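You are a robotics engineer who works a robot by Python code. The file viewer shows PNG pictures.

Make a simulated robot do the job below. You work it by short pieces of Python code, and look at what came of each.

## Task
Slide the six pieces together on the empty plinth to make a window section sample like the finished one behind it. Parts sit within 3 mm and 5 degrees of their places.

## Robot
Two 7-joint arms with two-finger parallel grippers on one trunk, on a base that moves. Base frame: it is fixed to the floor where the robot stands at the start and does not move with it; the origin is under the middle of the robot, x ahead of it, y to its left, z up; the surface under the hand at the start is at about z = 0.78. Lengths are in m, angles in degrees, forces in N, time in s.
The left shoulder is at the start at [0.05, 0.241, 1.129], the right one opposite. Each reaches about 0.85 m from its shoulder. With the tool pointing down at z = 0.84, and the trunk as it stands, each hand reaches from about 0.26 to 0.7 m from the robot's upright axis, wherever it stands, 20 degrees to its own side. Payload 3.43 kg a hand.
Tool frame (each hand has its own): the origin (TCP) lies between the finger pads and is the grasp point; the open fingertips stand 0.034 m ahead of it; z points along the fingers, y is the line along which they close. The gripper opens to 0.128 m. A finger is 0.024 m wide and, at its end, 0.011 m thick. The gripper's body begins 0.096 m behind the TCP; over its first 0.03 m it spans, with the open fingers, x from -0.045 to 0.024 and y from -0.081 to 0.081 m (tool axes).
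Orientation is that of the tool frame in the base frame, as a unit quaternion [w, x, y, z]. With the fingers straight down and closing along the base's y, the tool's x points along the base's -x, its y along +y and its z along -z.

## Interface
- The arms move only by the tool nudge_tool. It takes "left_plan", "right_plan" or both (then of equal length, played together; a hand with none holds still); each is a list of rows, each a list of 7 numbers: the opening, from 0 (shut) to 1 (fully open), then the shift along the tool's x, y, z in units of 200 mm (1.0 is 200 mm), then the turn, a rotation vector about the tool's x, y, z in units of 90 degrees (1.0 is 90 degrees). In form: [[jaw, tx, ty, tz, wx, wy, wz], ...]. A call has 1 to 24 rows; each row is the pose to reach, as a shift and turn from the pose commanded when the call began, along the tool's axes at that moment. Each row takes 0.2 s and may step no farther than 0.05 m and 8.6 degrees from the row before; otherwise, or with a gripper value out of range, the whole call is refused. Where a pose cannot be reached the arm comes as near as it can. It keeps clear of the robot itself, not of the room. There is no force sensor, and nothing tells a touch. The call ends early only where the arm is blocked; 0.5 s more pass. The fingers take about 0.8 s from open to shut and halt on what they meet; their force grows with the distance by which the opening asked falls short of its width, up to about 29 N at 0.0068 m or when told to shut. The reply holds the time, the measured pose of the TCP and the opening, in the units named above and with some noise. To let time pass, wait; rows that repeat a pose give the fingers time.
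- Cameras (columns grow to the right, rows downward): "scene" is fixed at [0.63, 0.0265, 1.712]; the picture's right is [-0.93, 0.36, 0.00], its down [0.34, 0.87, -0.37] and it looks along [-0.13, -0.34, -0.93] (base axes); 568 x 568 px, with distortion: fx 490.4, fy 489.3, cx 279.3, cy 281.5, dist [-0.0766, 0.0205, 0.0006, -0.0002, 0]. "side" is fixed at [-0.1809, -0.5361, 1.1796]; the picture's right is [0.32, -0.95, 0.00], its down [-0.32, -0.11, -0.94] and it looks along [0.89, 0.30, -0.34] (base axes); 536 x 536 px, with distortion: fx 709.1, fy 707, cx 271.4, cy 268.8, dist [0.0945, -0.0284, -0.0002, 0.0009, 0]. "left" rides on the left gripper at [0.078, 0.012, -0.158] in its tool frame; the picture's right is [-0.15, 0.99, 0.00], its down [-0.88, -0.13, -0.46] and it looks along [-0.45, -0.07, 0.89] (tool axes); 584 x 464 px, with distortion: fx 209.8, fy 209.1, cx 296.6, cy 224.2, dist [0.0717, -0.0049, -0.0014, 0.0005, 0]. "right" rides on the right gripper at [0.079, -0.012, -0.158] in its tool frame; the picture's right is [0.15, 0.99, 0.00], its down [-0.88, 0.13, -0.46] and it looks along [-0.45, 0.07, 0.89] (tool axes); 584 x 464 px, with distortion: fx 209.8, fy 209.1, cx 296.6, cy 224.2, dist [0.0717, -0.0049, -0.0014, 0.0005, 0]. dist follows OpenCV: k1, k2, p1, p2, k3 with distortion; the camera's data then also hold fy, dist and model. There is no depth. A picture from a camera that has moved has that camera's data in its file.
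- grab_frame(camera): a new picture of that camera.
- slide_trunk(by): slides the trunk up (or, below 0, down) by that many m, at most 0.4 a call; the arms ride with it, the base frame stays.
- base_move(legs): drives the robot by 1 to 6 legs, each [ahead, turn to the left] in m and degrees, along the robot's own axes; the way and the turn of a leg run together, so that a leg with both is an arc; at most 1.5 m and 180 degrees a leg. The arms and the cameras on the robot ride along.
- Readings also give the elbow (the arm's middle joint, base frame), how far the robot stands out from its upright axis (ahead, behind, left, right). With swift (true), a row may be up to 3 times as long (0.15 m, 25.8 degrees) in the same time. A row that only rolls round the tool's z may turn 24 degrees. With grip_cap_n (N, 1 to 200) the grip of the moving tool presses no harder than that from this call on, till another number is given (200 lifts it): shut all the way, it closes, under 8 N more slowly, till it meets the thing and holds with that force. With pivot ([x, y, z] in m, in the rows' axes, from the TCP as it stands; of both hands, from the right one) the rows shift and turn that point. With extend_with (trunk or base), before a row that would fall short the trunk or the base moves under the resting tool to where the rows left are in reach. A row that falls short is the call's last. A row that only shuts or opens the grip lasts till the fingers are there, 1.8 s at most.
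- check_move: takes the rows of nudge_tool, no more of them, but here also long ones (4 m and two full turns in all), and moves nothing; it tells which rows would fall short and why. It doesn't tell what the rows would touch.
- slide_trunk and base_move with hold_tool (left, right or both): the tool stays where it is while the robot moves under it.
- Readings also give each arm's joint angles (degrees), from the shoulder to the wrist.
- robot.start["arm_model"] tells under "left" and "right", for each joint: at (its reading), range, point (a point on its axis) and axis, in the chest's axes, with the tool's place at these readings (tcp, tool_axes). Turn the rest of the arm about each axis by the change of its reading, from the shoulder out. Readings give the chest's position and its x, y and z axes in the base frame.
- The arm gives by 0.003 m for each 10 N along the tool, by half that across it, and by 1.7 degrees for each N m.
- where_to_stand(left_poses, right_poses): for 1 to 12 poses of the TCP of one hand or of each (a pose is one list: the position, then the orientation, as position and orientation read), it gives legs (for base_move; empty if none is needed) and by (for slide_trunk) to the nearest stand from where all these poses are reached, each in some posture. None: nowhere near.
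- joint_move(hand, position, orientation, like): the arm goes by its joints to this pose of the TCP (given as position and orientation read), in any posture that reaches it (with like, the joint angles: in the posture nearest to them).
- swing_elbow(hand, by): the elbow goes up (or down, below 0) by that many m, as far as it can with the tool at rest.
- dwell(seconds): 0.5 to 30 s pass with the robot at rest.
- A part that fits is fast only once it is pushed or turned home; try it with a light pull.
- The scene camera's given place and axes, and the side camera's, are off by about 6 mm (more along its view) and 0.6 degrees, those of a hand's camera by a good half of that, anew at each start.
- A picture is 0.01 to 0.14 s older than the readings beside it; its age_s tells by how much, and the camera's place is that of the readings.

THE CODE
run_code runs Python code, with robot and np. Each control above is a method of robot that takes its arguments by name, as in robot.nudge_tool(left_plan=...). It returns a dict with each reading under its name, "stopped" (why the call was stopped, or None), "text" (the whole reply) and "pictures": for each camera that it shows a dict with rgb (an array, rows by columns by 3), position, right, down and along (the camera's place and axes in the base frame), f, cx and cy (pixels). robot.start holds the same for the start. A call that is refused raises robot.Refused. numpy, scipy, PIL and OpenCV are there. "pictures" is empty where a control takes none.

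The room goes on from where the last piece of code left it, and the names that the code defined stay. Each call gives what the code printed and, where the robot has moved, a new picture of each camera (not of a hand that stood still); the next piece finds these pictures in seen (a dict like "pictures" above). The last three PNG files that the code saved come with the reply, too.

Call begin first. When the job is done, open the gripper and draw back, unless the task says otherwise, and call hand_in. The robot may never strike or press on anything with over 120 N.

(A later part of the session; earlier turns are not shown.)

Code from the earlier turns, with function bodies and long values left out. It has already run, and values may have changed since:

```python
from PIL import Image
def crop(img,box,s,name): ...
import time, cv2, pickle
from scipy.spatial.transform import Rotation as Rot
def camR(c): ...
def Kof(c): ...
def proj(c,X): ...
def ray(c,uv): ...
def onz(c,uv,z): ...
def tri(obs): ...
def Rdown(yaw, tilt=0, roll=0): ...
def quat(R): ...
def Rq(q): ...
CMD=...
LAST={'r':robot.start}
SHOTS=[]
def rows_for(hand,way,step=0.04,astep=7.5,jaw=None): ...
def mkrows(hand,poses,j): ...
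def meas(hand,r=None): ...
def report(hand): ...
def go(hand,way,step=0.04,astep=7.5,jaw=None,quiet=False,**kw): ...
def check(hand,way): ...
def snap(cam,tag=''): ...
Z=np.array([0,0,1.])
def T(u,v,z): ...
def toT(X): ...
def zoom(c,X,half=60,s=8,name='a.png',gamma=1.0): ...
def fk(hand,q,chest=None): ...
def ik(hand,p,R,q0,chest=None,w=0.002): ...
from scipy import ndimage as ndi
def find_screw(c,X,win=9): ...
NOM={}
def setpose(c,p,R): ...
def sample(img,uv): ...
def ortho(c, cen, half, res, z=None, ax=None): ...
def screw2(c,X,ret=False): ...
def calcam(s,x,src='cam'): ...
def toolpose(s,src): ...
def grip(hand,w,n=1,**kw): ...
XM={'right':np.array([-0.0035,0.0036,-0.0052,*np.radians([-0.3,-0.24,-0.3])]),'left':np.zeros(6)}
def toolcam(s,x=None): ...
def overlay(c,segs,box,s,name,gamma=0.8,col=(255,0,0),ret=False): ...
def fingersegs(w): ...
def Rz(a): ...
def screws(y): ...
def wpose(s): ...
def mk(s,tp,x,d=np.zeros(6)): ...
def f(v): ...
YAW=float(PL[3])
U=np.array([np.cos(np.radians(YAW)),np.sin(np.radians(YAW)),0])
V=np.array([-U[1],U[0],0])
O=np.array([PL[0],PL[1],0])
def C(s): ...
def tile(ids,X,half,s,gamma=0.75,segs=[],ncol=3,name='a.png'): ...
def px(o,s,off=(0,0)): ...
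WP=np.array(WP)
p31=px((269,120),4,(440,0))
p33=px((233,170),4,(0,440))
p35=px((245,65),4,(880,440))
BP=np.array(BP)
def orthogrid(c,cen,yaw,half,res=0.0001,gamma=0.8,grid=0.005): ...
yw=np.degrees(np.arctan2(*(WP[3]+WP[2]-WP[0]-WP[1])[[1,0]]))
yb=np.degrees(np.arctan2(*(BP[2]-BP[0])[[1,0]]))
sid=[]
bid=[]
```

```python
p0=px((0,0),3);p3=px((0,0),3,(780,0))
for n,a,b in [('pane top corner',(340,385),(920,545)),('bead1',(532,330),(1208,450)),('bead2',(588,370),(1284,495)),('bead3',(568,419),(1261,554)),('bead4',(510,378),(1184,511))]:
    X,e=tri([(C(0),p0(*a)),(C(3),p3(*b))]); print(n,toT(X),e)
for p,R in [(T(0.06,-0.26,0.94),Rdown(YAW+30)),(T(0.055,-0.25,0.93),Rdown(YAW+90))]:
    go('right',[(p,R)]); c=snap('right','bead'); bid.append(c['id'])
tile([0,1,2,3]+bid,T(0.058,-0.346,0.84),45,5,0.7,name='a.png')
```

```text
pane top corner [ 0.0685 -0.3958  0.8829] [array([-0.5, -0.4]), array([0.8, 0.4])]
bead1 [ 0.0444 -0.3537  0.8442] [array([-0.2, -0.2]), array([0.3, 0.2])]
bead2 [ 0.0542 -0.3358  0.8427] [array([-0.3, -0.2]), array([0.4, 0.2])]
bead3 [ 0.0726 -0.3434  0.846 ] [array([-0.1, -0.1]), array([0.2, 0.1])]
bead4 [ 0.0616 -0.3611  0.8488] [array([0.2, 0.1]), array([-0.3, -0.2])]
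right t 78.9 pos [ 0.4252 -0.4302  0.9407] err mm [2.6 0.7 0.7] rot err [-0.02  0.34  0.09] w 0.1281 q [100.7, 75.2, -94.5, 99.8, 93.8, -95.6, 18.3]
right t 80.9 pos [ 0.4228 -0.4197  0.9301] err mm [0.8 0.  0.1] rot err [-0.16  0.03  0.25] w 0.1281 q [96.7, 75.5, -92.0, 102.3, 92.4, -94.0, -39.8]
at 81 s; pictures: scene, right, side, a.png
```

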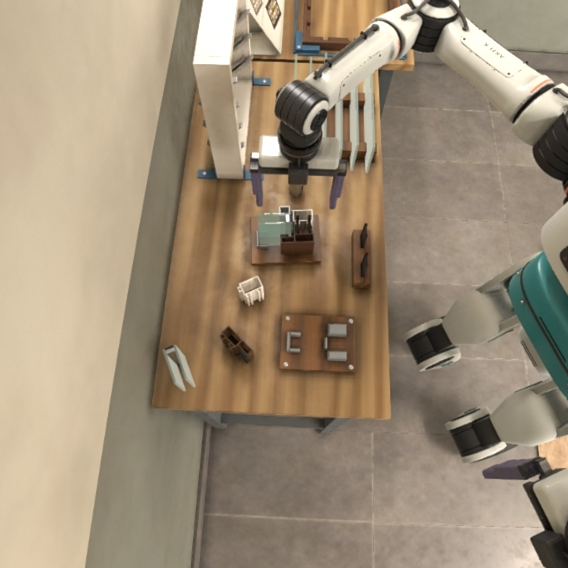

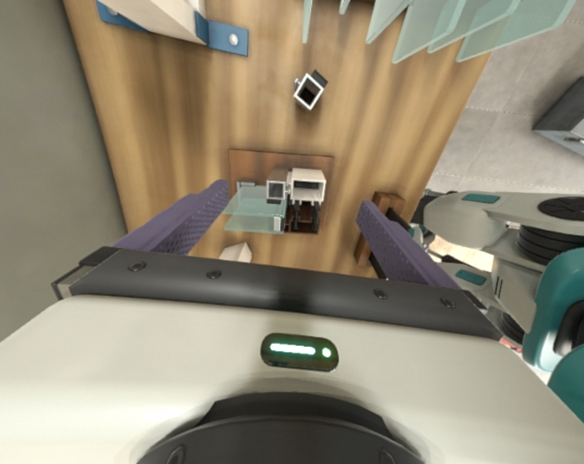

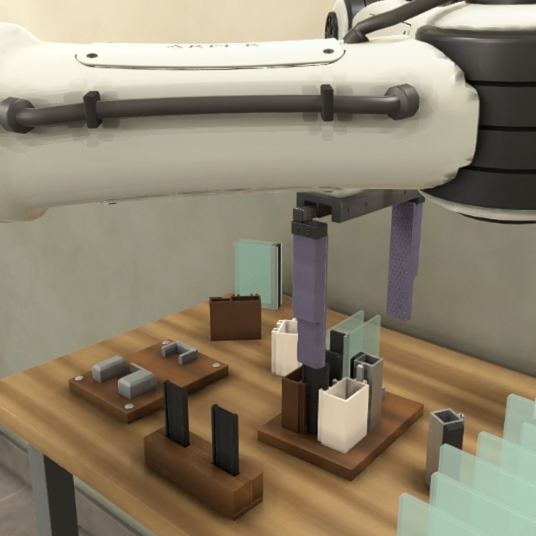

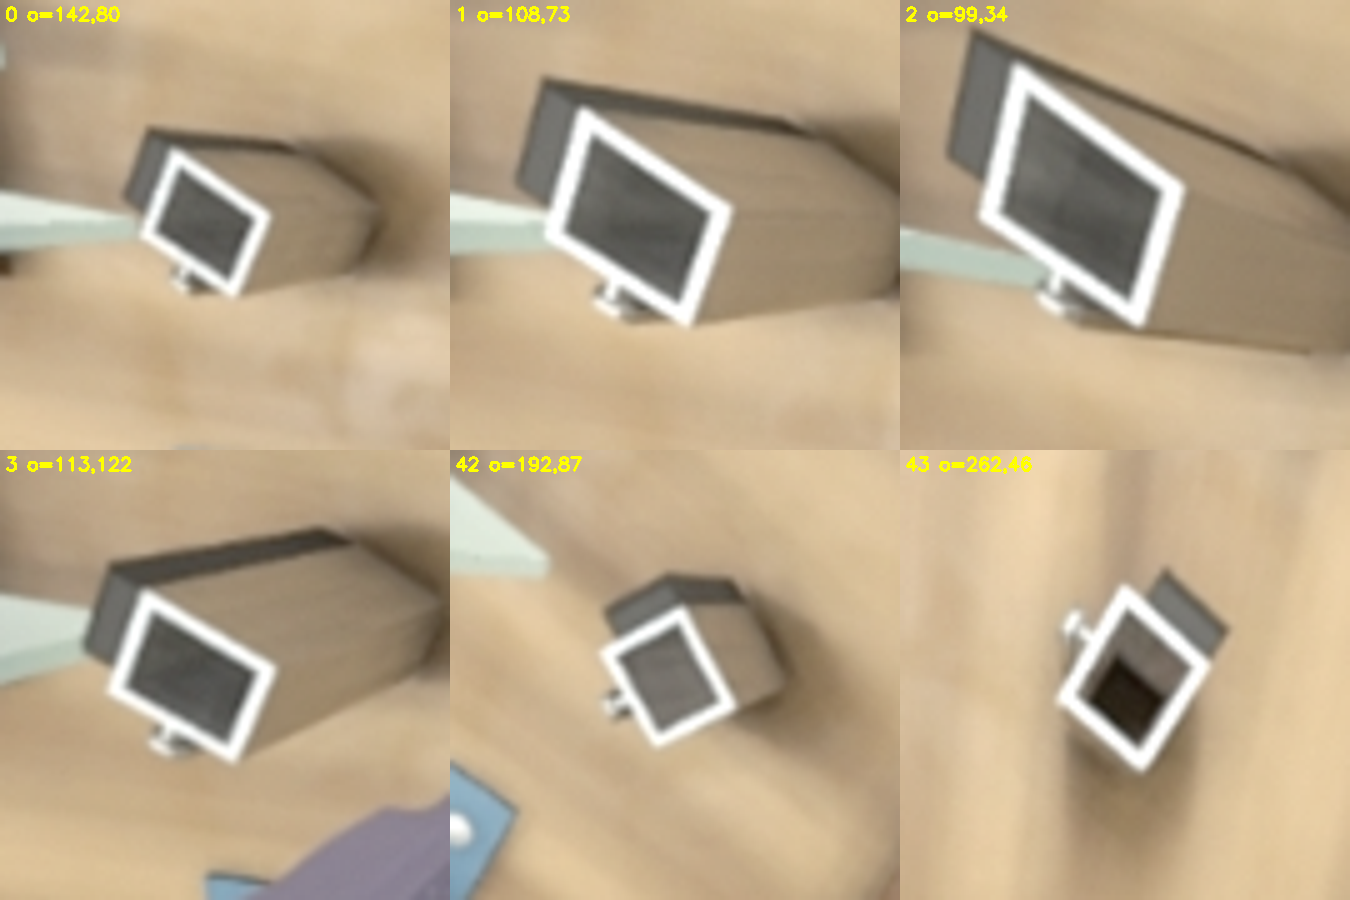

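```python
def tube(x0,x1,y0,y1,w,H): return [((x0,y0,0),(x1,y0+w,H),0),((x0,y1-w,0),(x1,y1,H),0),((x0,y0+w,0),(x0+w,y1-w,H),0),((x1-w,y0+w,0),(x1,y1-w,H),0)]
def chan(c,y0,sg,d,H,swap=False):
    out=[]
    for s in(-1,1):
        for (xa,xb),(ya,yb) in(((c+s*d['ci'],c+s*d['co']),(y0,y0+sg*d['cd'])),((c+s*d['cn'],c+s*d['ci']),(y0+sg*(d['cd']-d['cl']),y0+sg*d['cd']))):
            lo=[min(xa,xb),min(ya,yb)];hi=[max(xa,xb),max(ya,yb)]
            if swap: lo=lo[::-1];hi=hi[::-1]
            out.append(((*lo,0),(*hi,H),0))
    return out
DIM=dict(L=20,Ww=13,Wb=9.8,w=2,H=55.5,cx=12,ci=3.7,co=5.5,cn=1.8,cd=6.2,cl=1.8,by=-2.3,lipx=45.5,lipy=-3.5,gx=30,gy=-9.5,
         bx=10,bw=10,bH=67,kn=1.0,kh=3.0,k0=2.8,k1=5.5,bg=5.5,bgx=-5,sL=14,sh=3,st=3,sw=1.1,sH=78)
def m_white(d): return tube(-d['L'],d['L'],-d['Ww'],d['Ww'],d['w'],d['H'])+chan(d['cx'],d['Ww'],1,d,d['H'])+chan(-d['cx'],d['Ww'],1,d,d['H'])+chan(d['by'],d['L'],1,d,d['H'],True)
def m_brown(d):
    H=d['H'];w=d['w'];W=d['Wb']
    return tube(-d['L'],d['L'],-W,W,w,H)+chan(d['cx'],-W,-1,d,H)+chan(-d['cx'],-W,-1,d,H)+[((d['L'],W-w,0),(d['lipx'],W,H),0),((d['L'],d['lipy'],0),(d['lipx'],d['lipy']+w,H),0),((d['lipx']-w,d['lipy']+w,0),(d['lipx'],W-w,H),0),((d['gx'],d['gy'],0),(d['lipx'],d['lipy'],H),1)]
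def m_bead(d):
    H=d['bH'];b=d['bx'];W=d['bw']
    return tube(-b,b,-W,W,d['w'],H)+[((-b-d['k0'],-d['kn'],3),(-b,d['kn'],H),0),((-b-d['k1'],-d['kh'],3),(-b-d['k0'],d['kh'],H),0),((d['bgx'],W,3),(b,W+d['bg'],H),1)]
def m_strip(d):
    L=d['sL'];H=d['sH']
    return [((-d['sw'],-L+d['st'],2),(d['sw'],L-d['st'],H-2),0),((-d['sh'],-L,2),(d['sh'],-L+d['st'],H-2),0),((-d['sh'],L-d['st'],2),(d['sh'],L,H-2),0)]
def m_plinth(d):
    return [((-52.6,-35,0),(-17.2,-13,10),0),((-52.6,20,0),(-17.2,35.5,10),0),((-16,-7.5,0),(-10.5,14.5,10),0),((36,-15.5,0),(57,-9.5,10),0),((36,16.5,0),(57,22.4,10),0),((57,-15.5,0),(62,22.4,10),0),((-71,-54.5,-14),(71,54.5,0),1)]
def B(m,d=None):
    b=m(d or DIM); return np.array([x[0] for x in b],float)*1e-3,np.array([x[1] for x in b],float)*1e-3,np.array([x[2] for x in b])
def edges(m,sp=0.0012):
    lo,hi,mat=B(m); E=[]; seen_=set()
    for i in range(len(lo)):
        for ax in range(3):
            a,b=[k for k in range(3) if k!=ax]; Ln=hi[i,ax]-lo[i,ax]; n=max(1,int(round(Ln/(sp*(1.8 if ax==2 else 1)))))
            for sa in(0,1):
                for sb in(0,1):
                    fr=np.zeros((n,3)); fr[:,ax]=(np.arange(n)+.5)/n; fr[:,a]=sa; fr[:,b]=sb
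                    Pp=lo[i]+fr*(hi[i]-lo[i]); q=[]
                    for da,db in((1,1),(1,-1),(-1,-1),(-1,1)):
                        e=np.zeros(3);e[a]=da*2e-5;e[b]=db*2e-5; ins=(((Pp+e)[:,None]>lo)&((Pp+e)[:,None]<hi)).all(2); q.append(np.where(ins.any(1),mat[ins.argmax(1)],-1))
                    q=np.array(q).T; cnt=(q>=0).sum(1); nm=np.array([len(set(r[r>=0])) for r in q])
                    ok=(cnt==1)|((cnt==3))|((cnt==2)&(nm==2))
                    for k in np.nonzero(ok)[0]: E.append((i,ax,*fr[k],cnt[k]))
    return np.array(E)
EC={}
def epts(m,d=None):
    if m not in EC: EC[m]=edges(m)
    E=EC[m]; lo,hi,_=B(m,d); i=E[:,0].astype(int); return lo[i]+E[:,2:5]*(hi[i]-lo[i]),np.eye(3)[E[:,1].astype(int)]
def blocked(o,Pw,lo,hi,pose):
    p,R=pose; ol=R.T@(o-p); Pl=(Pw-p)@R; d=Pl-ol; Ln=np.linalg.norm(d,axis=1); d=d/Ln[:,None]; d[np.abs(d)<1e-9]=1e-9
    t1=(lo[None]+3e-5-ol)/d[:,None]; t2=(hi[None]-3e-5-ol)/d[:,None]
    tn=np.minimum(t1,t2).max(2); tf=np.maximum(t1,t2).min(2)
    return ((tn<tf)&(tn<Ln[:,None]-1e-4)&(tf>0)).any(1)
def gripper_boxes(w,m=0.0008):
    b=[((-.012-m,w/2-m*0.3,-.1),(.012+m,w/2+.011+m,.034+m)),((-.012-m,-w/2-.011-m,-.1),(.012+m,-w/2+m*0.3,.034+m)),((-.012-m,w/2,-.1),(.012+m,w/2+.018+m,.001)),((-.012-m,-w/2-.018-m,-.1),(.012+m,-w/2,.001)),((-.045,-.1,-.135),(.0265,.1,-.094))]
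    return np.array([x[0] for x in b]),np.array([x[1] for x in b])
def camtool(c):
    x=XM[c['cam']]; R=camR(c)@(NOM[c['cam']][1]@Rot.from_rotvec(x[3:6]).as_matrix()).T
    return c['position']-R@(NOM[c['cam']][0]+x[:3]),R
def occl(c):
    o=list(c.get('occ',[]))
    if c['cam'] in CMD: o.append((*gripper_boxes(c['w']),camtool(c)))
    return o
def visible(c,Pw,occ):
    uv=proj(c,Pw); H,W=c['rgb'].shape[:2]; ok=(uv[:,0]>4)&(uv[:,0]<W-5)&(uv[:,1]>4)&(uv[:,1]<H-5)&((Pw-c['position'])@c['along']>0.03)
    dd=Pw-c['position']; ok&=(dd@c['along']/np.linalg.norm(dd,axis=1))>0.45
    for lo,hi,pose in occ: ok&=~blocked(c['position'],Pw,lo,hi,pose)
    return ok
def coef(c):
    k=id(c['rgb'])
    if k not in COEF: COEF[k]=[ndi.spline_filter(c['rgb'][...,j].astype(np.float64),3) for j in range(3)]
    return COEF[k]
COEF={}
def search(c,Pw,Tw,rng,thr=5):
    uv=proj(c,Pw); t=proj(c,Pw+Tw*5e-4)-uv; tl=np.linalg.norm(t,axis=1); t=t/tl[:,None]; n=np.c_[-t[:,1],t[:,0]]
    ss=np.arange(-rng-1,rng+1.01,0.25); G=uv[:,None,None]+n[:,None,None]*ss[None,:,None,None]+t[:,None,None]*np.array([-.7,0,.7])[None,None,:,None]
    I=np.stack([ndi.map_coordinates(cf,[G[...,1].ravel(),G[...,0].ravel()],order=3,prefilter=False,mode='nearest').reshape(G.shape[:3]).mean(2) for cf in coef(c)],-1)
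    g=np.linalg.norm(ndi.gaussian_filter1d(I,1.2,axis=1,order=1,mode='nearest'),axis=2)*4/np.sqrt(3)
    pk=np.zeros_like(g,bool); pk[:,3:-3]=(g[:,3:-3]>=g[:,2:-4])&(g[:,3:-3]>g[:,4:-2])
    sc=np.where(pk,np.minimum(g,40)*np.exp(-0.5*(ss/(0.8*rng))**2),0); k=sc.argmax(1); r=np.arange(len(k)); k=np.clip(k,1,len(ss)-2)
    g0,gm,gp=g[r,k],g[r,k-1],g[r,k+1]; off=ss[k]+0.25*np.clip(0.5*(gm-gp)/np.minimum(gm-2*g0+gp,-1e-6),-.5,.5)
    depth=(Pw-c['position'])@c['along']
    ok=(sc.max(1)>0)&(g0>thr)&(tl>0.15*5e-4*c['f']/depth)
    return uv+n*off[:,None],n,np.minimum(g0,25)/25*ok
def pose_of(u,v,z,yaw): return (T(u,v,z),Rz(YAW+yaw))
def dpose(P,x): return (P[0]+U*x[0]+V*x[1]+Z*x[2],Rot.from_rotvec(U*x[3]+V*x[4]+Z*x[5]).as_matrix()@P[1])
def descr(P):
    e=np.degrees(Rot.from_matrix(Rz(YAW).T@P[1]).as_euler('zxy')); e2=Rz(YAW).T@P[1][:,2]
    return f'uvz mm {np.round(toT(P[0])*1e3,2)} yaw {np.degrees(np.arctan2(P[1][:,0]@V,P[1][:,0]@U)):.2f} lean(u,v) {np.round(np.degrees(e2[:2]),2)}'
def dcam(c,d):
    Rd=Rot.from_rotvec(d[3:]).as_matrix(); piv=c['position']+c['along']*0.18
    return setpose(c,Rd@(c['position']-piv)+piv+d[:3],Rd@camR(c))
def fit(objs,cams,dims=(),rngs=(3,2,1.5,1.0,1.0),camsig=(0.00035,0.1),occ=(),verbose=True,update=True):
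    # objs: list of dict(m,pose,free=[sigma u,v,z (mm), ru,rv,rz (deg)], cams=optional idx)
    n=len(objs); sig=np.concatenate([np.r_[np.array(o['free'][:3])*1e-3,np.radians(o['free'][3:])] for o in objs]+[np.r_[[c.get('sig',camsig)[0]]*3,[np.radians(c.get('sig',camsig)[1])]*3] for c in cams]+[np.ones(len(dims))*1.5])
    act=np.nonzero(sig>0)[0]; x=np.zeros(len(sig))
    def unpack(x):
        d=dict(DIM)
        for k,nm in enumerate(dims): d[nm]=DIM[nm]+x[6*(n+len(cams))+k]
        return [dpose(o['pose'],x[6*i:6*i+6]) for i,o in enumerate(objs)],[dcam(c,x[6*(n+i):6*(n+i)+6]) for i,c in enumerate(cams)],d
    for rng in rngs:
        ps,cs,d=unpack(x); M=[]
        for ci,c in enumerate(cs):
            oc=list(occ)+occl(c)+[(*B(o['m'],d)[:2],ps[i]) for i,o in enumerate(objs) if ci in o.get('cams',[ci])]
            for i,o in enumerate(objs):
                if ci not in o.get('cams',[ci]): continue
                Pl,Tl=epts(o['m'],d); Pw=Pl@ps[i][1].T+ps[i][0]; Tw=Tl@ps[i][1].T
                v=visible(c,Pw,oc)&(EC[o['m']][:,5]!=3)
                if 'sel' in o: v&=o['sel'](Pl*1e3,Tl)
                v=np.nonzero(v)[0]
                if len(v)==0: continue
                q,nn,w=search(c,Pw[v],Tw[v],rng); k=w>0; M.append((ci,i,v[k],q[k],nn[k],np.sqrt(w[k])))
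        def res(xa,wts=None):
            xx=x.copy(); xx[act]=xa*sig[act]; ps,cs,d=unpack(xx); Ls=[epts(o['m'],d)[0]@ps[i][1].T+ps[i][0] for i,o in enumerate(objs)]
            return np.concatenate([((proj(cs[ci],Ls[i][v])-q)*nn).sum(1) for ci,i,v,q,nn,w in M])
        W=np.concatenate([m[5] for m in M]); xa=x[act]/sig[act]; r0=res(xa)
        J=np.stack([(res(xa+np.eye(len(xa))[k]*1e-3)-r0)/1e-3 for k in range(len(xa))],1); dx=np.zeros(len(xa))
        for it in range(12):
            r=r0+J@dx; w2=W**2/(1+(r/(0.3*rng))**2)/0.7**2
            A=J.T@(J*w2[:,None])+np.eye(len(xa)); dx=dx-np.linalg.solve(A,J.T@(w2*r)+xa+dx)
        x[act]=(xa+dx)*sig[act]
    ps,cs,d=unpack(x); sd=np.zeros(len(sig)); sd[act]=np.sqrt(np.diag(np.linalg.inv(A)))*sig[act]
    if verbose:
        print('n',len(r),'median |r| px',round(float(np.median(np.abs(r))),2))
        for i,o in enumerate(objs): print(' ',o['m'].__name__,descr(ps[i]),'sd',np.round(sd[6*i:6*i+3]*1e3,2),np.round(np.degrees(sd[6*i+3:6*i+6]),2))
        if dims: print('  ',{k:round(float(d[k]),2) for k in dims})
        print('  cam shifts mm',[np.round(np.linalg.norm(x[6*(n+i):6*(n+i)+3])*1e3,1).item() for i in range(len(cams))])
    if update:
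        for k in dims: DIM[k]=float(d[k])
    return ps,cs
def show(cams,objs,X,half,s,name='a.png',gamma=0.75,ncol=3,occ=()):
    ims=[]
    for c in cams:
        u,v=np.round(proj(c,X)[0]).astype(int); im=overlay(c,[],(u-half,v-half,u+half,v+half),s,'',gamma,ret=True)
        oc=list(occ)+occl(c)+[(*B(m)[:2],P) for m,P in objs]
        for j,(m,P) in enumerate(objs):
            Pw=epts(m)[0]@P[1].T+P[0]; Pw=Pw[visible(c,Pw,oc)&(EC[m][:,5]!=3)]
            if len(Pw):
                for q in ((proj(c,Pw)-[u-half,v-half]+.5)*s-.5): cv2.circle(im,tuple(np.round(q*16).astype(int).tolist()),14,[(255,0,0),(0,120,255),(0,255,0),(255,0,255),(255,255,0),(0,255,255),(255,128,0)][j%7],-1,cv2.LINE_AA,4)
        cv2.putText(im,f'{c.get("id")} o={u-half},{v-half}',(5,20),0,0.6,(255,255,0),2); ims.append(im)
    ncol=min(ncol,len(ims))
    while len(ims)%ncol: ims.append(ims[0]*0)
    Image.fromarray(np.vstack([np.hstack(ims[i:i+ncol]) for i in range(0,len(ims),ncol)])).save(name)
t0=time.time()
bo=np.array([0.1724,-0.0141])+Rz(136.7)[:2,:2]@[0.020,-0.0098]
objs=[dict(m=m_white,pose=pose_of(0.1359,-0.0975,0.780,28.2),free=[3,3,3,0,0,3]),dict(m=m_brown,pose=pose_of(*bo,0.780,136.7),free=[3,3,3,0,0,3])]
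cams=[C(i) for i in(12,14,19,30,31,32,33,34,35)]
ps,cs=fit(objs,cams,dims=['H']); 
for o,p in zip(objs,ps): o['pose']=p
ps,cs=fit(objs,cs,dims=['H','L','Ww','Wb','w','cx','ci','co','cn','cd','cl','by','lipx','lipy','gx','gy'],rngs=(1.5,1,1,0.8))
PW,PB=ps; print(time.time()-t0)
show([cs[i] for i in(0,1,4,5,6,8)],[(m_white,PW),(m_brown,PB)],PW[0]+Z*.04,50,5,'a.png')
show([cs[i] for i in(1,3,4,6,7,8)],[(m_white,PW),(m_brown,PB)],PB[0]+Z*.04+PB[1][:,0]*.012,50,5,'b.png',0.55)
```

```text
n 9635 median |r| px 0.25
  m_white uvz mm [136.33 -97.64 780.51] yaw 28.14 lean(u,v) [0. 0.] sd [0.15 0.13 0.26] [0.   0.   0.07]
  m_brown uvz mm [165.     6.1  780.85] yaw 136.96 lean(u,v) [0. 0.] sd [0.15 0.14 0.28] [0.   0.   0.07]
   {'H': 55.13}
  cam shifts mm [0.3, 0.5, 0.2, 0.7, 0.8, 0.5, 0.1, 0.5, 0.4]
n 9372 median |r| px 0.15
  m_white uvz mm [136.29 -97.67 781.02] yaw 28.12 lean(u,v) [0. 0.] sd [0.2  0.17 0.52] [0.   0.   0.07]
  m_brown uvz mm [165.06   6.06 781.09] yaw 137.21 lean(u,v) [0. 0.] sd [0.22 0.15 0.51] [0.   0.   0.08]
   {'H': 54.69, 'L': 20.11, 'Ww': 13.13, 'Wb': 10.01, 'w': 2.27, 'cx': 12.0, 'ci': 3.35, 'co': 5.67, 'cn': 1.48, 'cd': 5.88, 'cl': 2.08, 'by': -2.08, 'lipx': 46.94, 'lipy': -4.11, 'gx': 30.94, 'gy': -9.66}
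  cam shifts mm [0.1, 0.1, 0.1, 0.1, 0.2, 0.1, 0.1, 0.1, 0.1]
23.023178815841675
at 81 s; pictures: a.png, b.png
```

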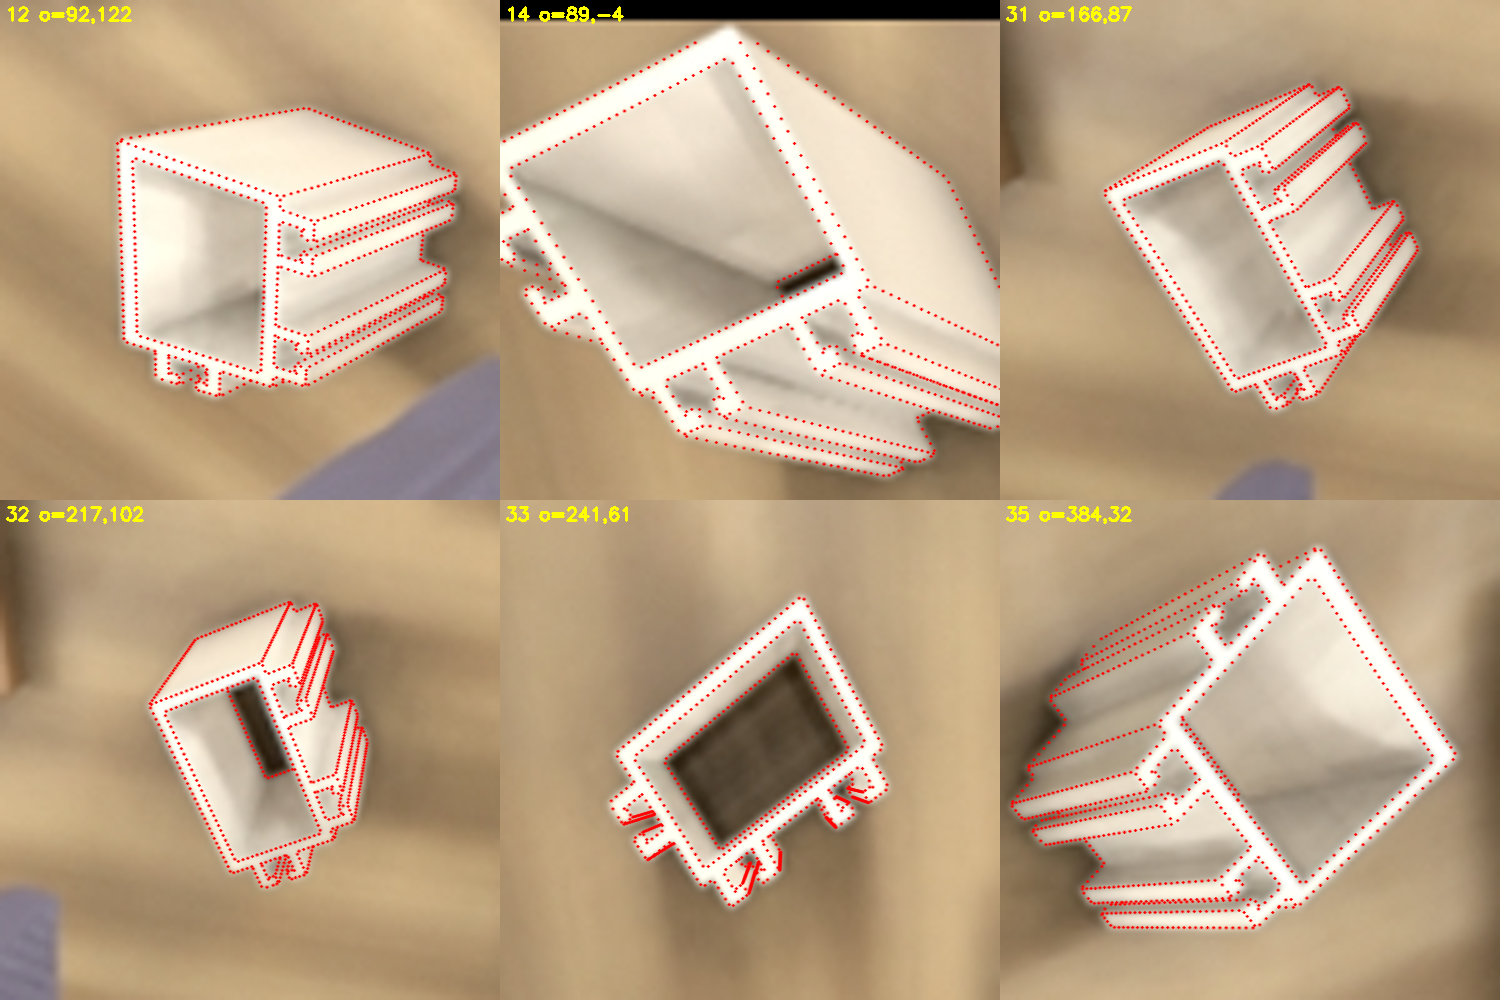

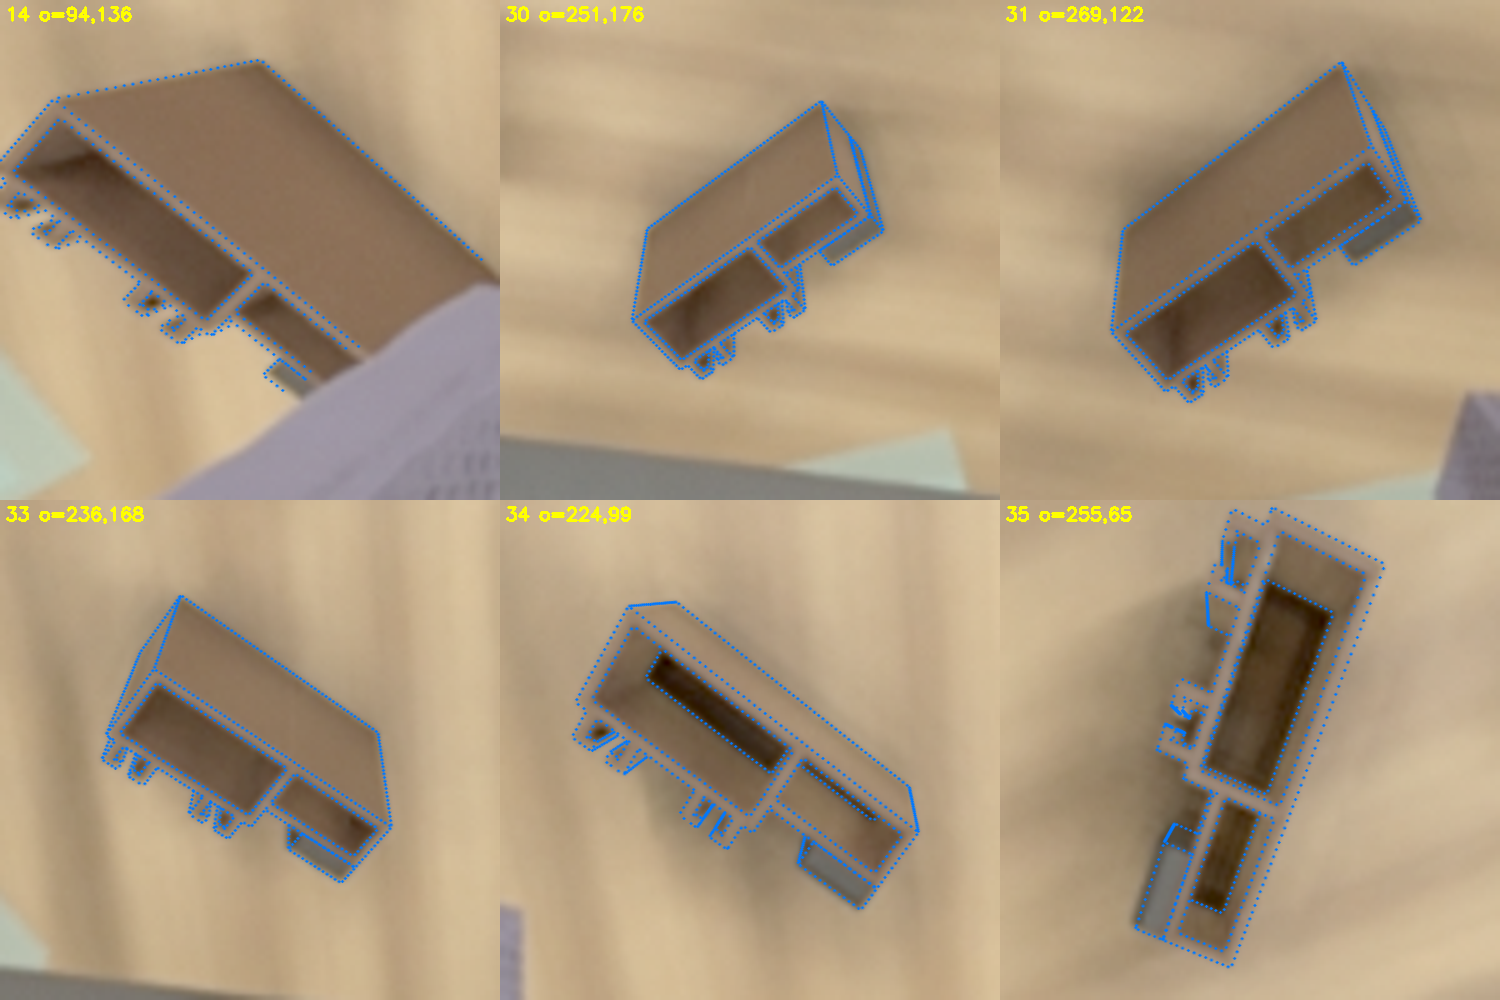

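```python
DIM.update(H=55,gL=33,gW=12,gt=4,gH=95,g1=5,g2=12,gS=3)
def m_glass(d):
    L,W,t,H=d['gL'],d['gW'],d['gt'],d['gH']
    return [((-L,-W,0),(L,-W+t,H),0),((-L,W-t,0),(L,W,H),0),((-L+0.6,-W+t,0),(-L+d['g1'],W-t,H-d['gS']),1),((-L+d['g1'],-W+t,0),(-L+d['g2'],W-t,H-d['gS']),2)]
ps,cs=fit([dict(m=m_bead,pose=pose_of(0.058,-0.3485,0.781,153),free=[3,3,0.3,0,0,5])],[C(i) for i in[0,1,2,3]+bid],dims=['bH'],camsig=(0.0005,0.12))
ps,cs=fit([dict(m=m_bead,pose=ps[0],free=[3,3,0.3,0,0,5])],cs,dims=['bH','bx','bw','kn','kh','k0','k1','bg','bgx'],rngs=(1.5,1,1,.8))
PD=ps[0]
show(cs,[(m_bead,PD)],PD[0]+Z*.055,45,5,'a.png')
Image.fromarray(np.vstack([orthogrid(C(i),T(0.06,-0.222,0.850),0,0.075,0.000125,gamma=0.6)[250:950] for i in(1,2)])).save('b.png')
Image.fromarray(np.hstack([orthogrid(C(i),T(-0.08,-0.18,0.860),0,0.06,0.000125,gamma=0.6)[:,300:660] for i in(36,37,39,40)])).save('c.png')
```

```text
n 1894 median |r| px 0.35
  m_bead uvz mm [  56.7  -344.27  781.39] yaw 152.97 lean(u,v) [0. 0.] sd [0.24 0.26 0.28] [0.   0.   0.21]
   {'bH': 73.26}
  cam shifts mm [0.5, 0.8, 1.2, 1.3, 1.4, 0.5]
n 1835 median |r| px 0.13
  m_bead uvz mm [  57.09 -344.51  781.55] yaw 152.92 lean(u,v) [0. 0.] sd [0.18 0.22 0.29] [0.   0.   0.18]
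   {'bH': 71.72, 'bx': 10.19, 'bw': 10.51, 'kn': 1.14, 'kh': 2.61, 'k0': 3.67, 'k1': 3.7, 'bg': 6.19, 'bgx': -5.79}
  cam shifts mm [0.0, 0.2, 0.2, 0.2, 0.2, 0.4]
at 81 s; pictures: a.png, b.png, c.png
```

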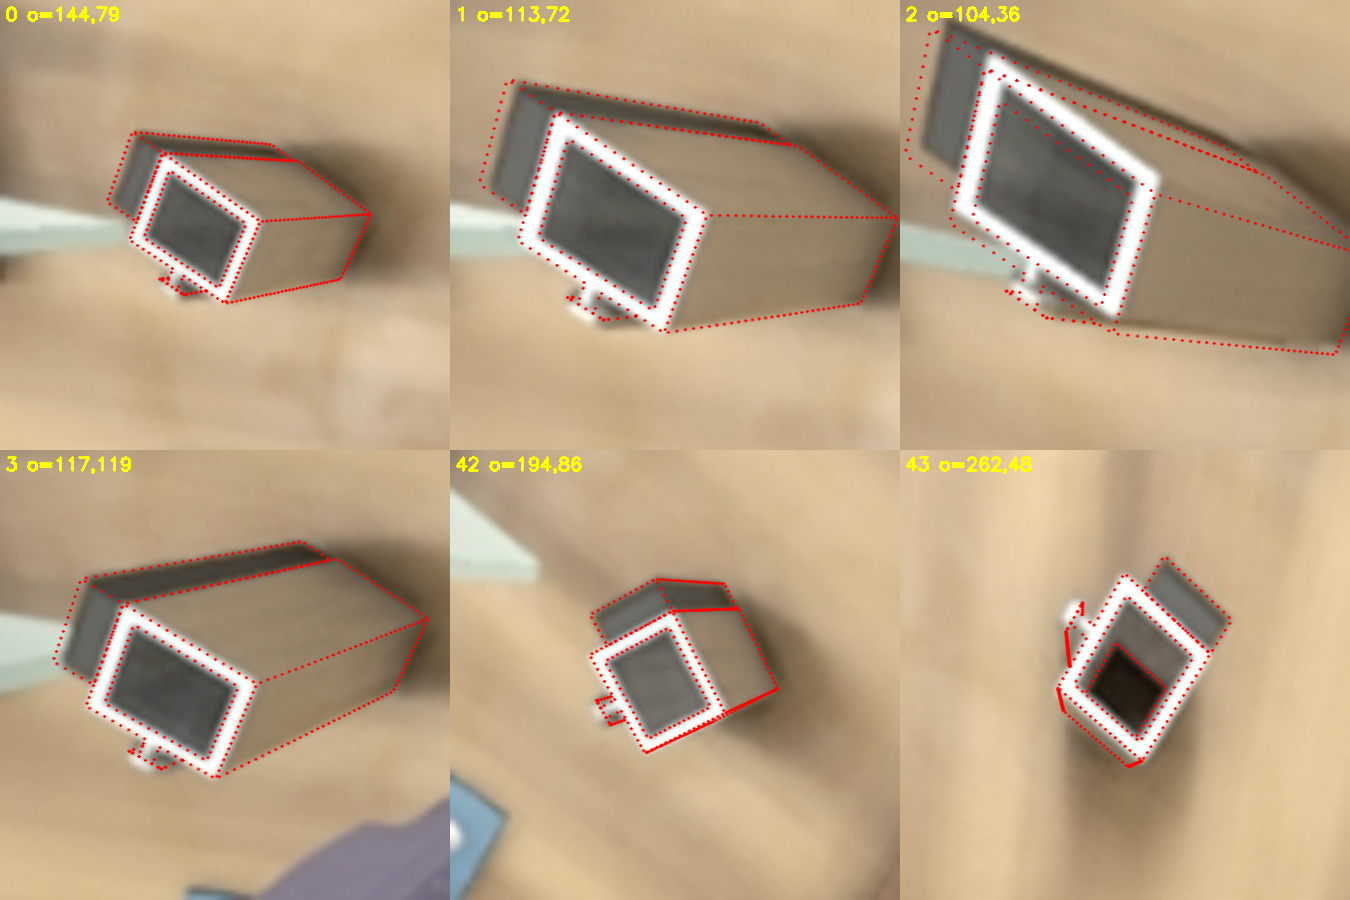

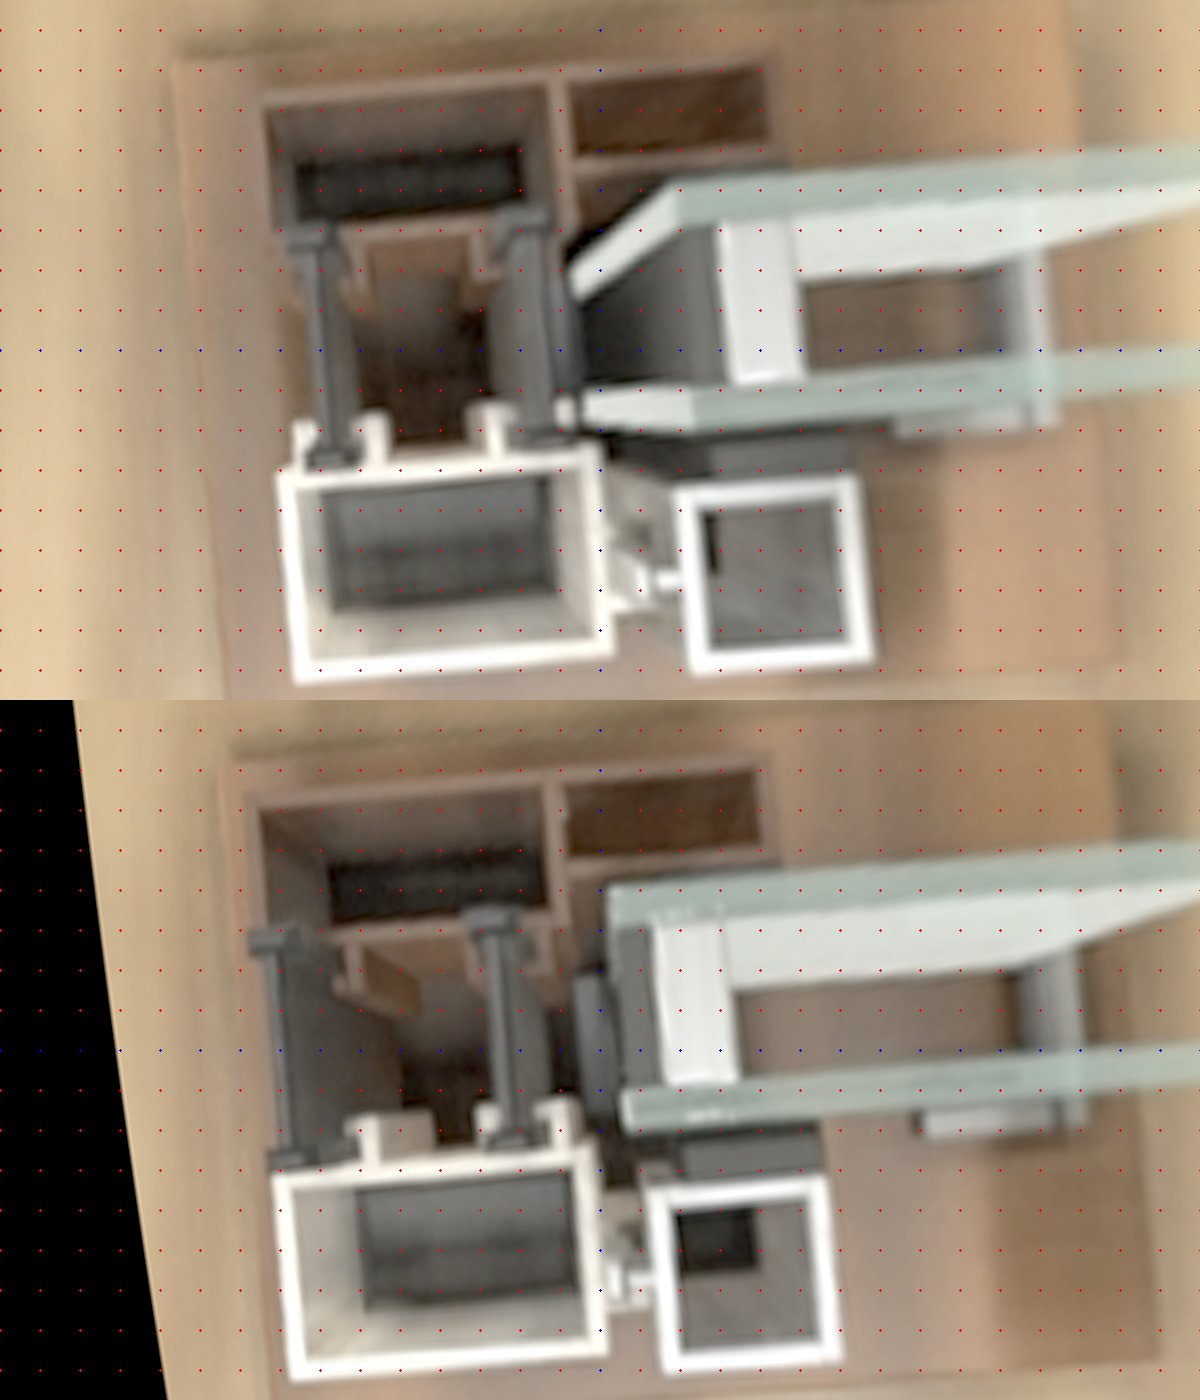

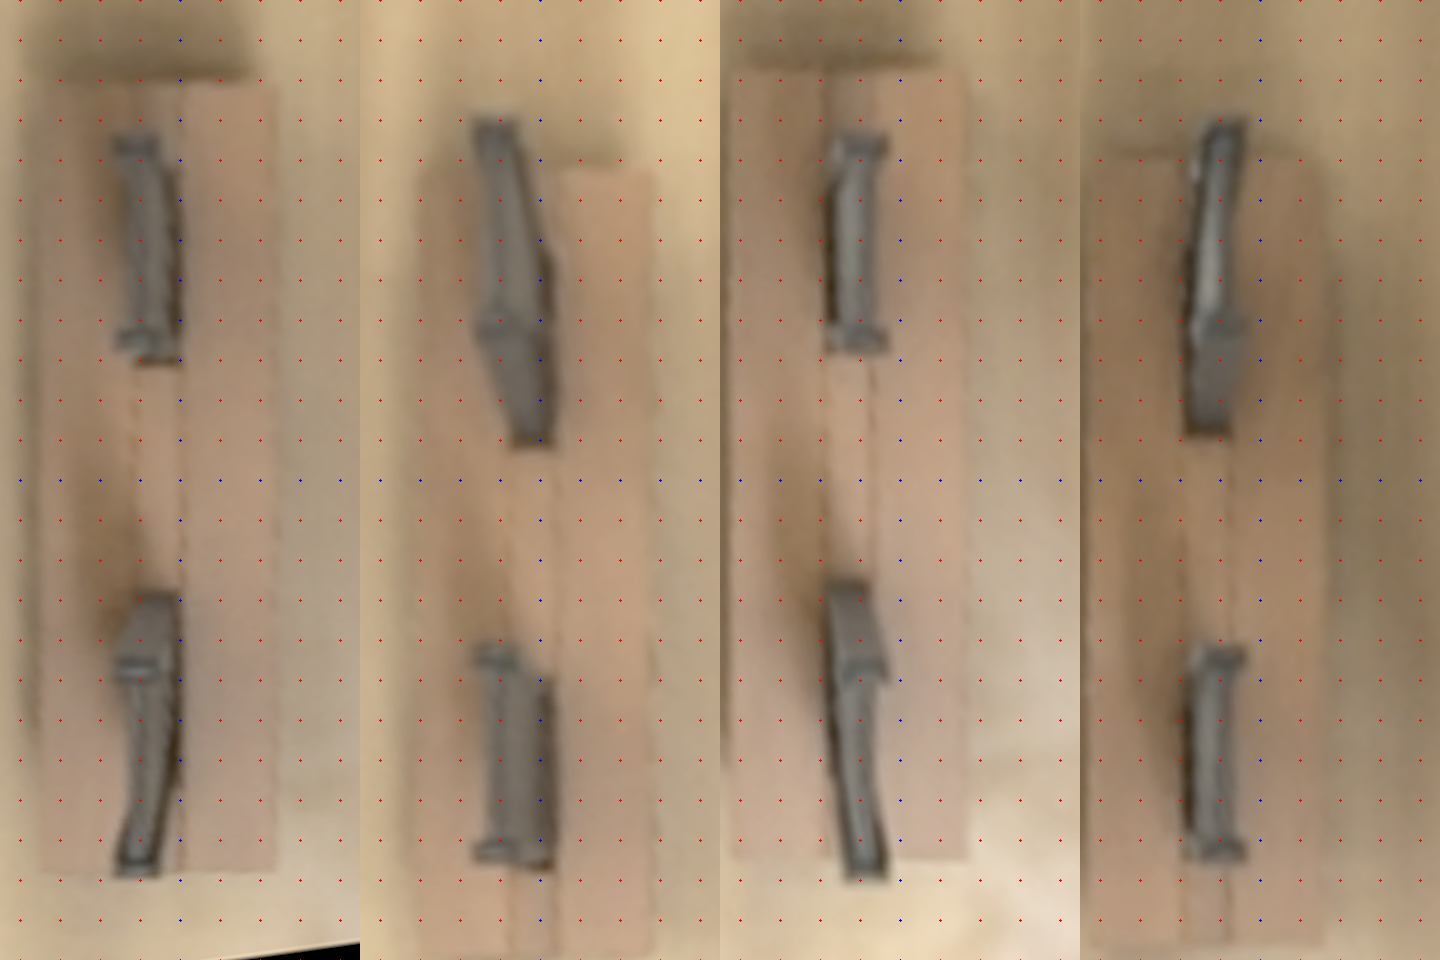

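```python
DIM.update(bH=71,bx=10.2,bw=10.4,kn=1.0,kh=2.8,k0=2.7,k1=5.4,bg=5.8,bgx=-6,bgz=1.0,ky=0.,sL=13.7,sh=2.9,st=2.9,sw=1.1,sH=77,gL=33.5)
def m_bead(d):
    H=d['bH'];b=d['bx'];W=d['bw'];k=d['ky']
    return tube(-b,b,-W,W,d['w'],H)+[((-b-d['k0'],k-d['kn'],3),(-b,k+d['kn'],H),0),((-b-d['k1'],k-d['kh'],3),(-b-d['k0'],k+d['kh'],H),0),((d['bgx'],W,3),(b,W+d['bg'],H-d['bgz']),1)]
PWr=pose_of(0.0406,-0.2489,0.795,4)
def rel(P,x,y,z=0,yaw=0): return (P[0]+P[1]@np.array([x,y,z])*1e-3,P[1]@Rz(yaw))
cams=[C(i) for i in (0,1,2,3,4,42,43)]
ps,cs=fit([dict(m=m_white,pose=PWr,free=[3,3,3,0,0,3],sel=lambda P,T_:(P[:,2]>50)&(P[:,1]<12)&(P[:,0]<20.5))],cams,camsig=(0.0005,0.12),rngs=(3,2,1.5,1))
PWr=ps[0]
fr=[1.5,1.5,0,0,0,1]
objs=[dict(m=m_white,pose=PWr,free=[1,1,1,0,0,1]),dict(m=m_brown,pose=rel(PWr,0,51.8),free=[1.5,1.5,1,0,0,1]),dict(m=m_strip,pose=rel(PWr,-12,27.4),free=fr),dict(m=m_strip,pose=rel(PWr,12,27.4),free=fr),dict(m=m_glass,pose=rel(PWr,58,27.4),free=fr),dict(m=m_bead,pose=rel(PWr,36.6,-2),free=fr)]
show(cs[:6],[(o['m'],o['pose']) for o in objs],rel(PWr,25,25,60)[0],70,4,'a.png',0.6)
```

```text
n 1140 median |r| px 0.12
  m_white uvz mm [  40.26 -248.34  795.02] yaw 4.72 lean(u,v) [0. 0.] sd [0.2  0.21 0.36] [0.   0.   0.14]
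  cam shifts mm [1.1, 0.6, 0.8, 1.0, 0.6, 1.1, 1.9]
at 81 s; pictures: a.png
```

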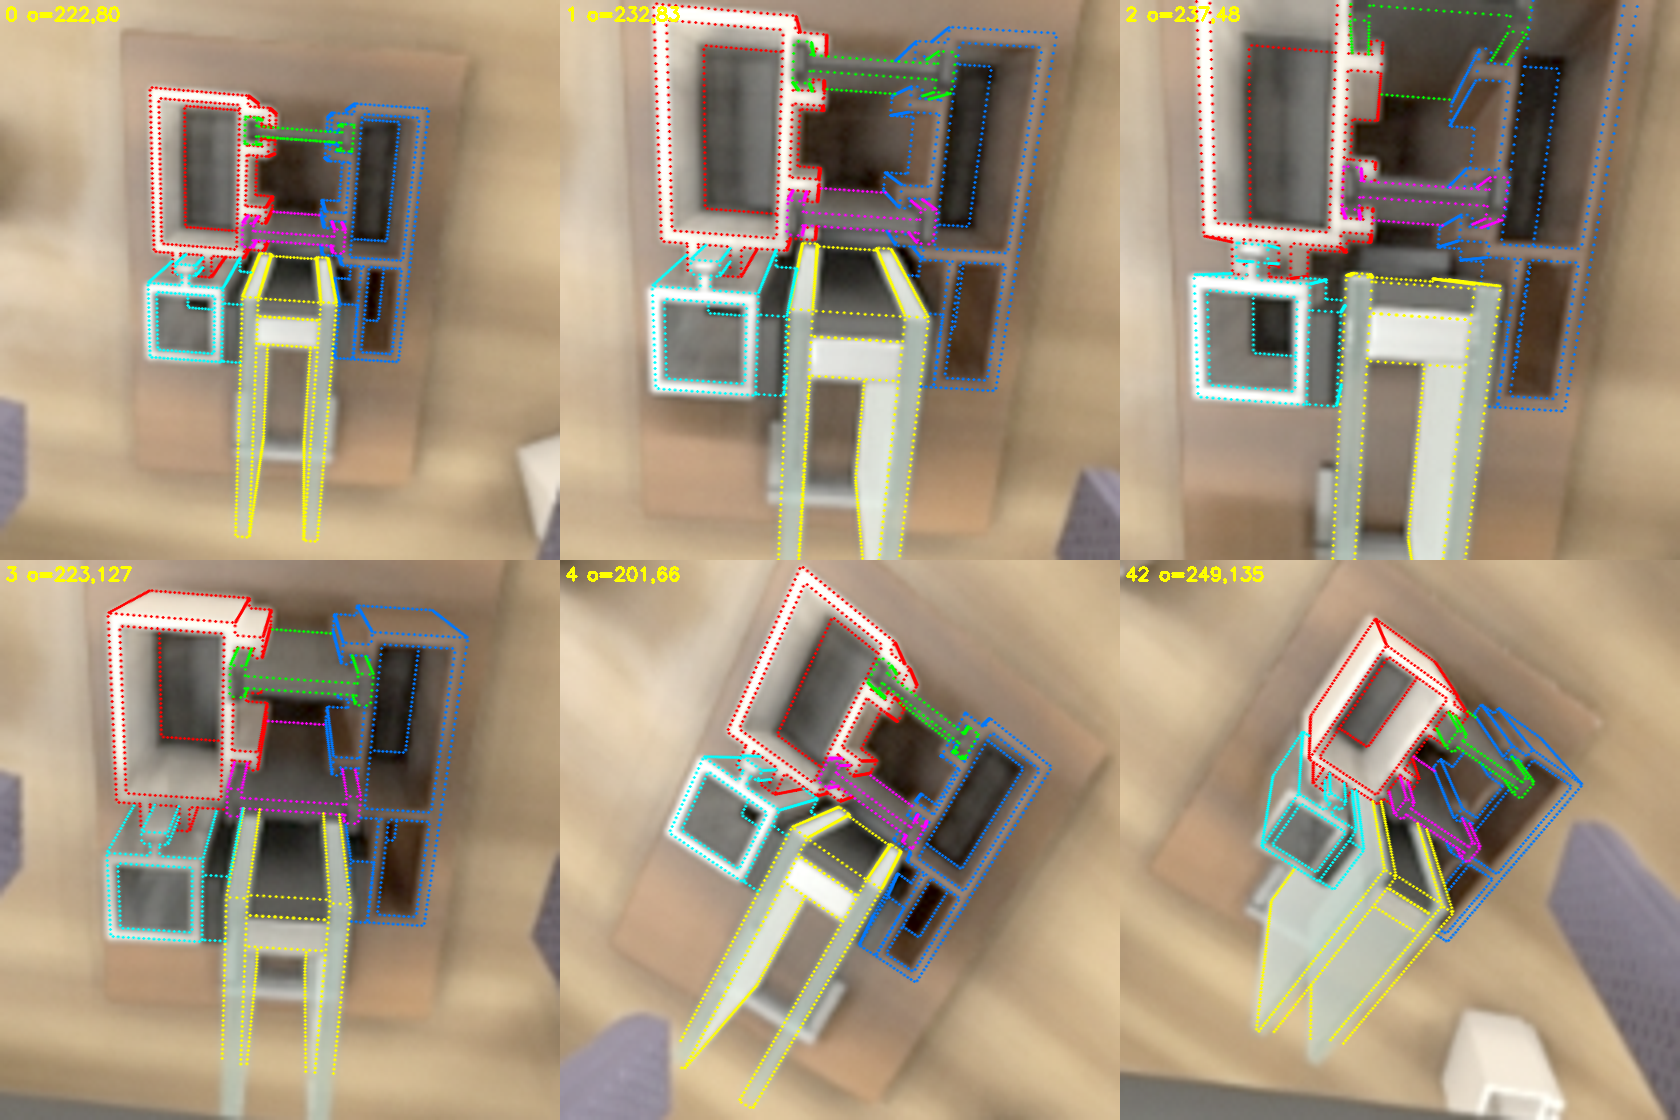

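```python
DIM.update(gS=0.5)
ps,cs=fit(objs,cs,dims=['bH','sH','gH','gL','g1','g2'],rngs=(2,1.5,1))
for o,p in zip(objs,ps): o['pose']=p
ps,cs=fit(objs,cs,dims=['bH','sH','gH','gL','gW','gt','g1','g2','bx','bw','kn','kh','k0','k1','ky','bg','bgx','bgz','sL','sh','st','sw'],rngs=(1,1,0.8))
for o,p in zip(objs,ps): o['pose']=p; print(o['m'].__name__,ps[0][1].T@(p[0]-ps[0][0])*1e3)
REF=[(o['m'],o['pose']) for o in objs]; REFC=cs
show(cs[1:4],REF,rel(PWr,25,25,60)[0],70,4,'a.png',0.6)
ps,cs2=fit([dict(m=m_bead,pose=PD,free=[3,3,0.5,0,0,5])],[cs[i] for i in(0,1,2,3,5,6)],rngs=(3,2,1.5,1,1)); PD=ps[0]
show(cs2,[(m_bead,PD)],PD[0]+Z*.055,45,5,'b.png')
ps,cs2=fit([dict(m=m_strip,pose=pose_of(-0.0855,-0.150,0.785,0),free=[3,3,3,1,1,3]),dict(m=m_strip,pose=pose_of(-0.0855,-0.2145,0.785,0),free=[3,3,3,1,1,3])],[C(i) for i in sid],occ=[(np.array([[-.11,-.26,0]]),np.array([[-.06,-.1,0.808]]),(O,Rz(YAW)))],rngs=(2,1.5,1,1)); PS1,PS2=ps
show(cs2,[(m_strip,PS1),(m_strip,PS2)],T(-.085,-.18,.85),70,4,'c.png',0.6)
```

```text
n 11354 median |r| px 0.2
  m_white uvz mm [  40.29 -248.94  794.97] yaw 4.77 lean(u,v) [0. 0.] sd [0.14 0.14 0.21] [0.   0.   0.09]
  m_brown uvz mm [  35.97 -198.2   795.28] yaw 4.76 lean(u,v) [0. 0.] sd [0.14 0.15 0.23] [0.   0.   0.09]
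  m_strip uvz mm [  26.01 -222.76  795.02] yaw 5.29 lean(u,v) [0. 0.] sd [0.14 0.15 0.  ] [0.   0.   0.32]
  m_strip uvz mm [  49.98 -220.67  795.02] yaw 4.79 lean(u,v) [0. 0.] sd [0.14 0.16 0.  ] [0.   0.   0.34]
  m_glass uvz mm [  95.25 -216.79  795.02] yaw 4.80 lean(u,v) [0. 0.] sd [0.16 0.14 0.  ] [0.   0.   0.06]
  m_bead uvz mm [  77.1  -248.32  795.02] yaw 4.16 lean(u,v) [0. 0.] sd [0.14 0.14 0.  ] [0.   0.   0.18]
   {'bH': 72.02, 'sH': 81.75, 'gH': 95.5, 'gL': 32.75, 'g1': 4.17, 'g2': 11.35}
  cam shifts mm [0.5, 0.6, 0.5, 0.6, 0.6, 1.5, 1.5]
n 11023 median |r| px 0.17
  m_white uvz mm [  40.26 -248.96  795.14] yaw 4.79 lean(u,v) [0. 0.] sd [0.14 0.14 0.22] [0.  0.  0.1]
  m_brown uvz mm [  35.93 -198.26  795.46] yaw 4.77 lean(u,v) [0. 0.] sd [0.14 0.15 0.24] [0.   0.   0.09]
  m_strip uvz mm [  25.97 -222.89  795.02] yaw 5.41 lean(u,v) [0. 0.] sd [0.14 0.16 0.  ] [0.   0.   0.34]
  m_strip uvz mm [  49.94 -220.81  795.02] yaw 4.72 lean(u,v) [0. 0.] sd [0.14 0.16 0.  ] [0.   0.   0.34]
  m_glass uvz mm [  95.11 -216.84  795.02] yaw 4.78 lean(u,v) [0. 0.] sd [0.17 0.14 0.  ] [0.   0.   0.06]
  m_bead uvz mm [  77.19 -248.45  795.02] yaw 4.53 lean(u,v) [0. 0.] sd [0.15 0.14 0.  ] [0.  0.  0.2]
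   {'bH': 71.6, 'sH': 82.07, 'gH': 95.55, 'gL': 32.59, 'gW': 12.08, 'gt': 4.23, 'g1': 4.14, 'g2': 11.32, 'bx': 10.29, 'bw': 10.63, 'kn': 0.89, 'kh': 2.84, 'k0': 2.83, 'k1': 5.97, 'ky': 0.35, 'bg': 6.13, 'bgx': -5.86, 'bgz': 0.96, 'sL': 13.58, 'sh': 3.0, 'st': 2.92, 'sw': 1.15}
  cam shifts mm [0.0, 0.0, 0.1, 0.0, 0.1, 0.2, 0.1]
m_white [0. 0. 0.]
m_brown [-0.0748 50.8915  0.3145]
m_strip [-12.0625  27.176   -0.1186]
m_strip [11.9981 27.2433 -0.1186]
m_glass [57.3408 27.4294 -0.1186]
m_bead [36.84   -2.577  -0.1186]
n 2008 median |r| px 0.15
  m_bead uvz mm [  56.96 -344.91  780.71] yaw 152.96 lean(u,v) [0. 0.] sd [0.18 0.19 0.27] [0.   0.   0.16]
  cam shifts mm [0.1, 0.2, 0.1, 0.2, 0.1, 0.2]
n 1484 median |r| px 0.25
  m_strip uvz mm [ -85.23 -149.68  784.57] yaw -0.29 lean(u,v) [ 0.51 -0.36] sd [0.3  0.51 0.62] [0.36 0.2  0.29]
  m_strip uvz mm [ -84.22 -215.18  785.04] yaw 0.03 lean(u,v) [-0.36  0.48] sd [0.29 0.41 0.6 ] [0.28 0.18 0.24]
  cam shifts mm [0.4, 0.2, 0.3, 0.4, 0.2, 0.4]
at 81 s; pictures: a.png, b.png, c.png
```

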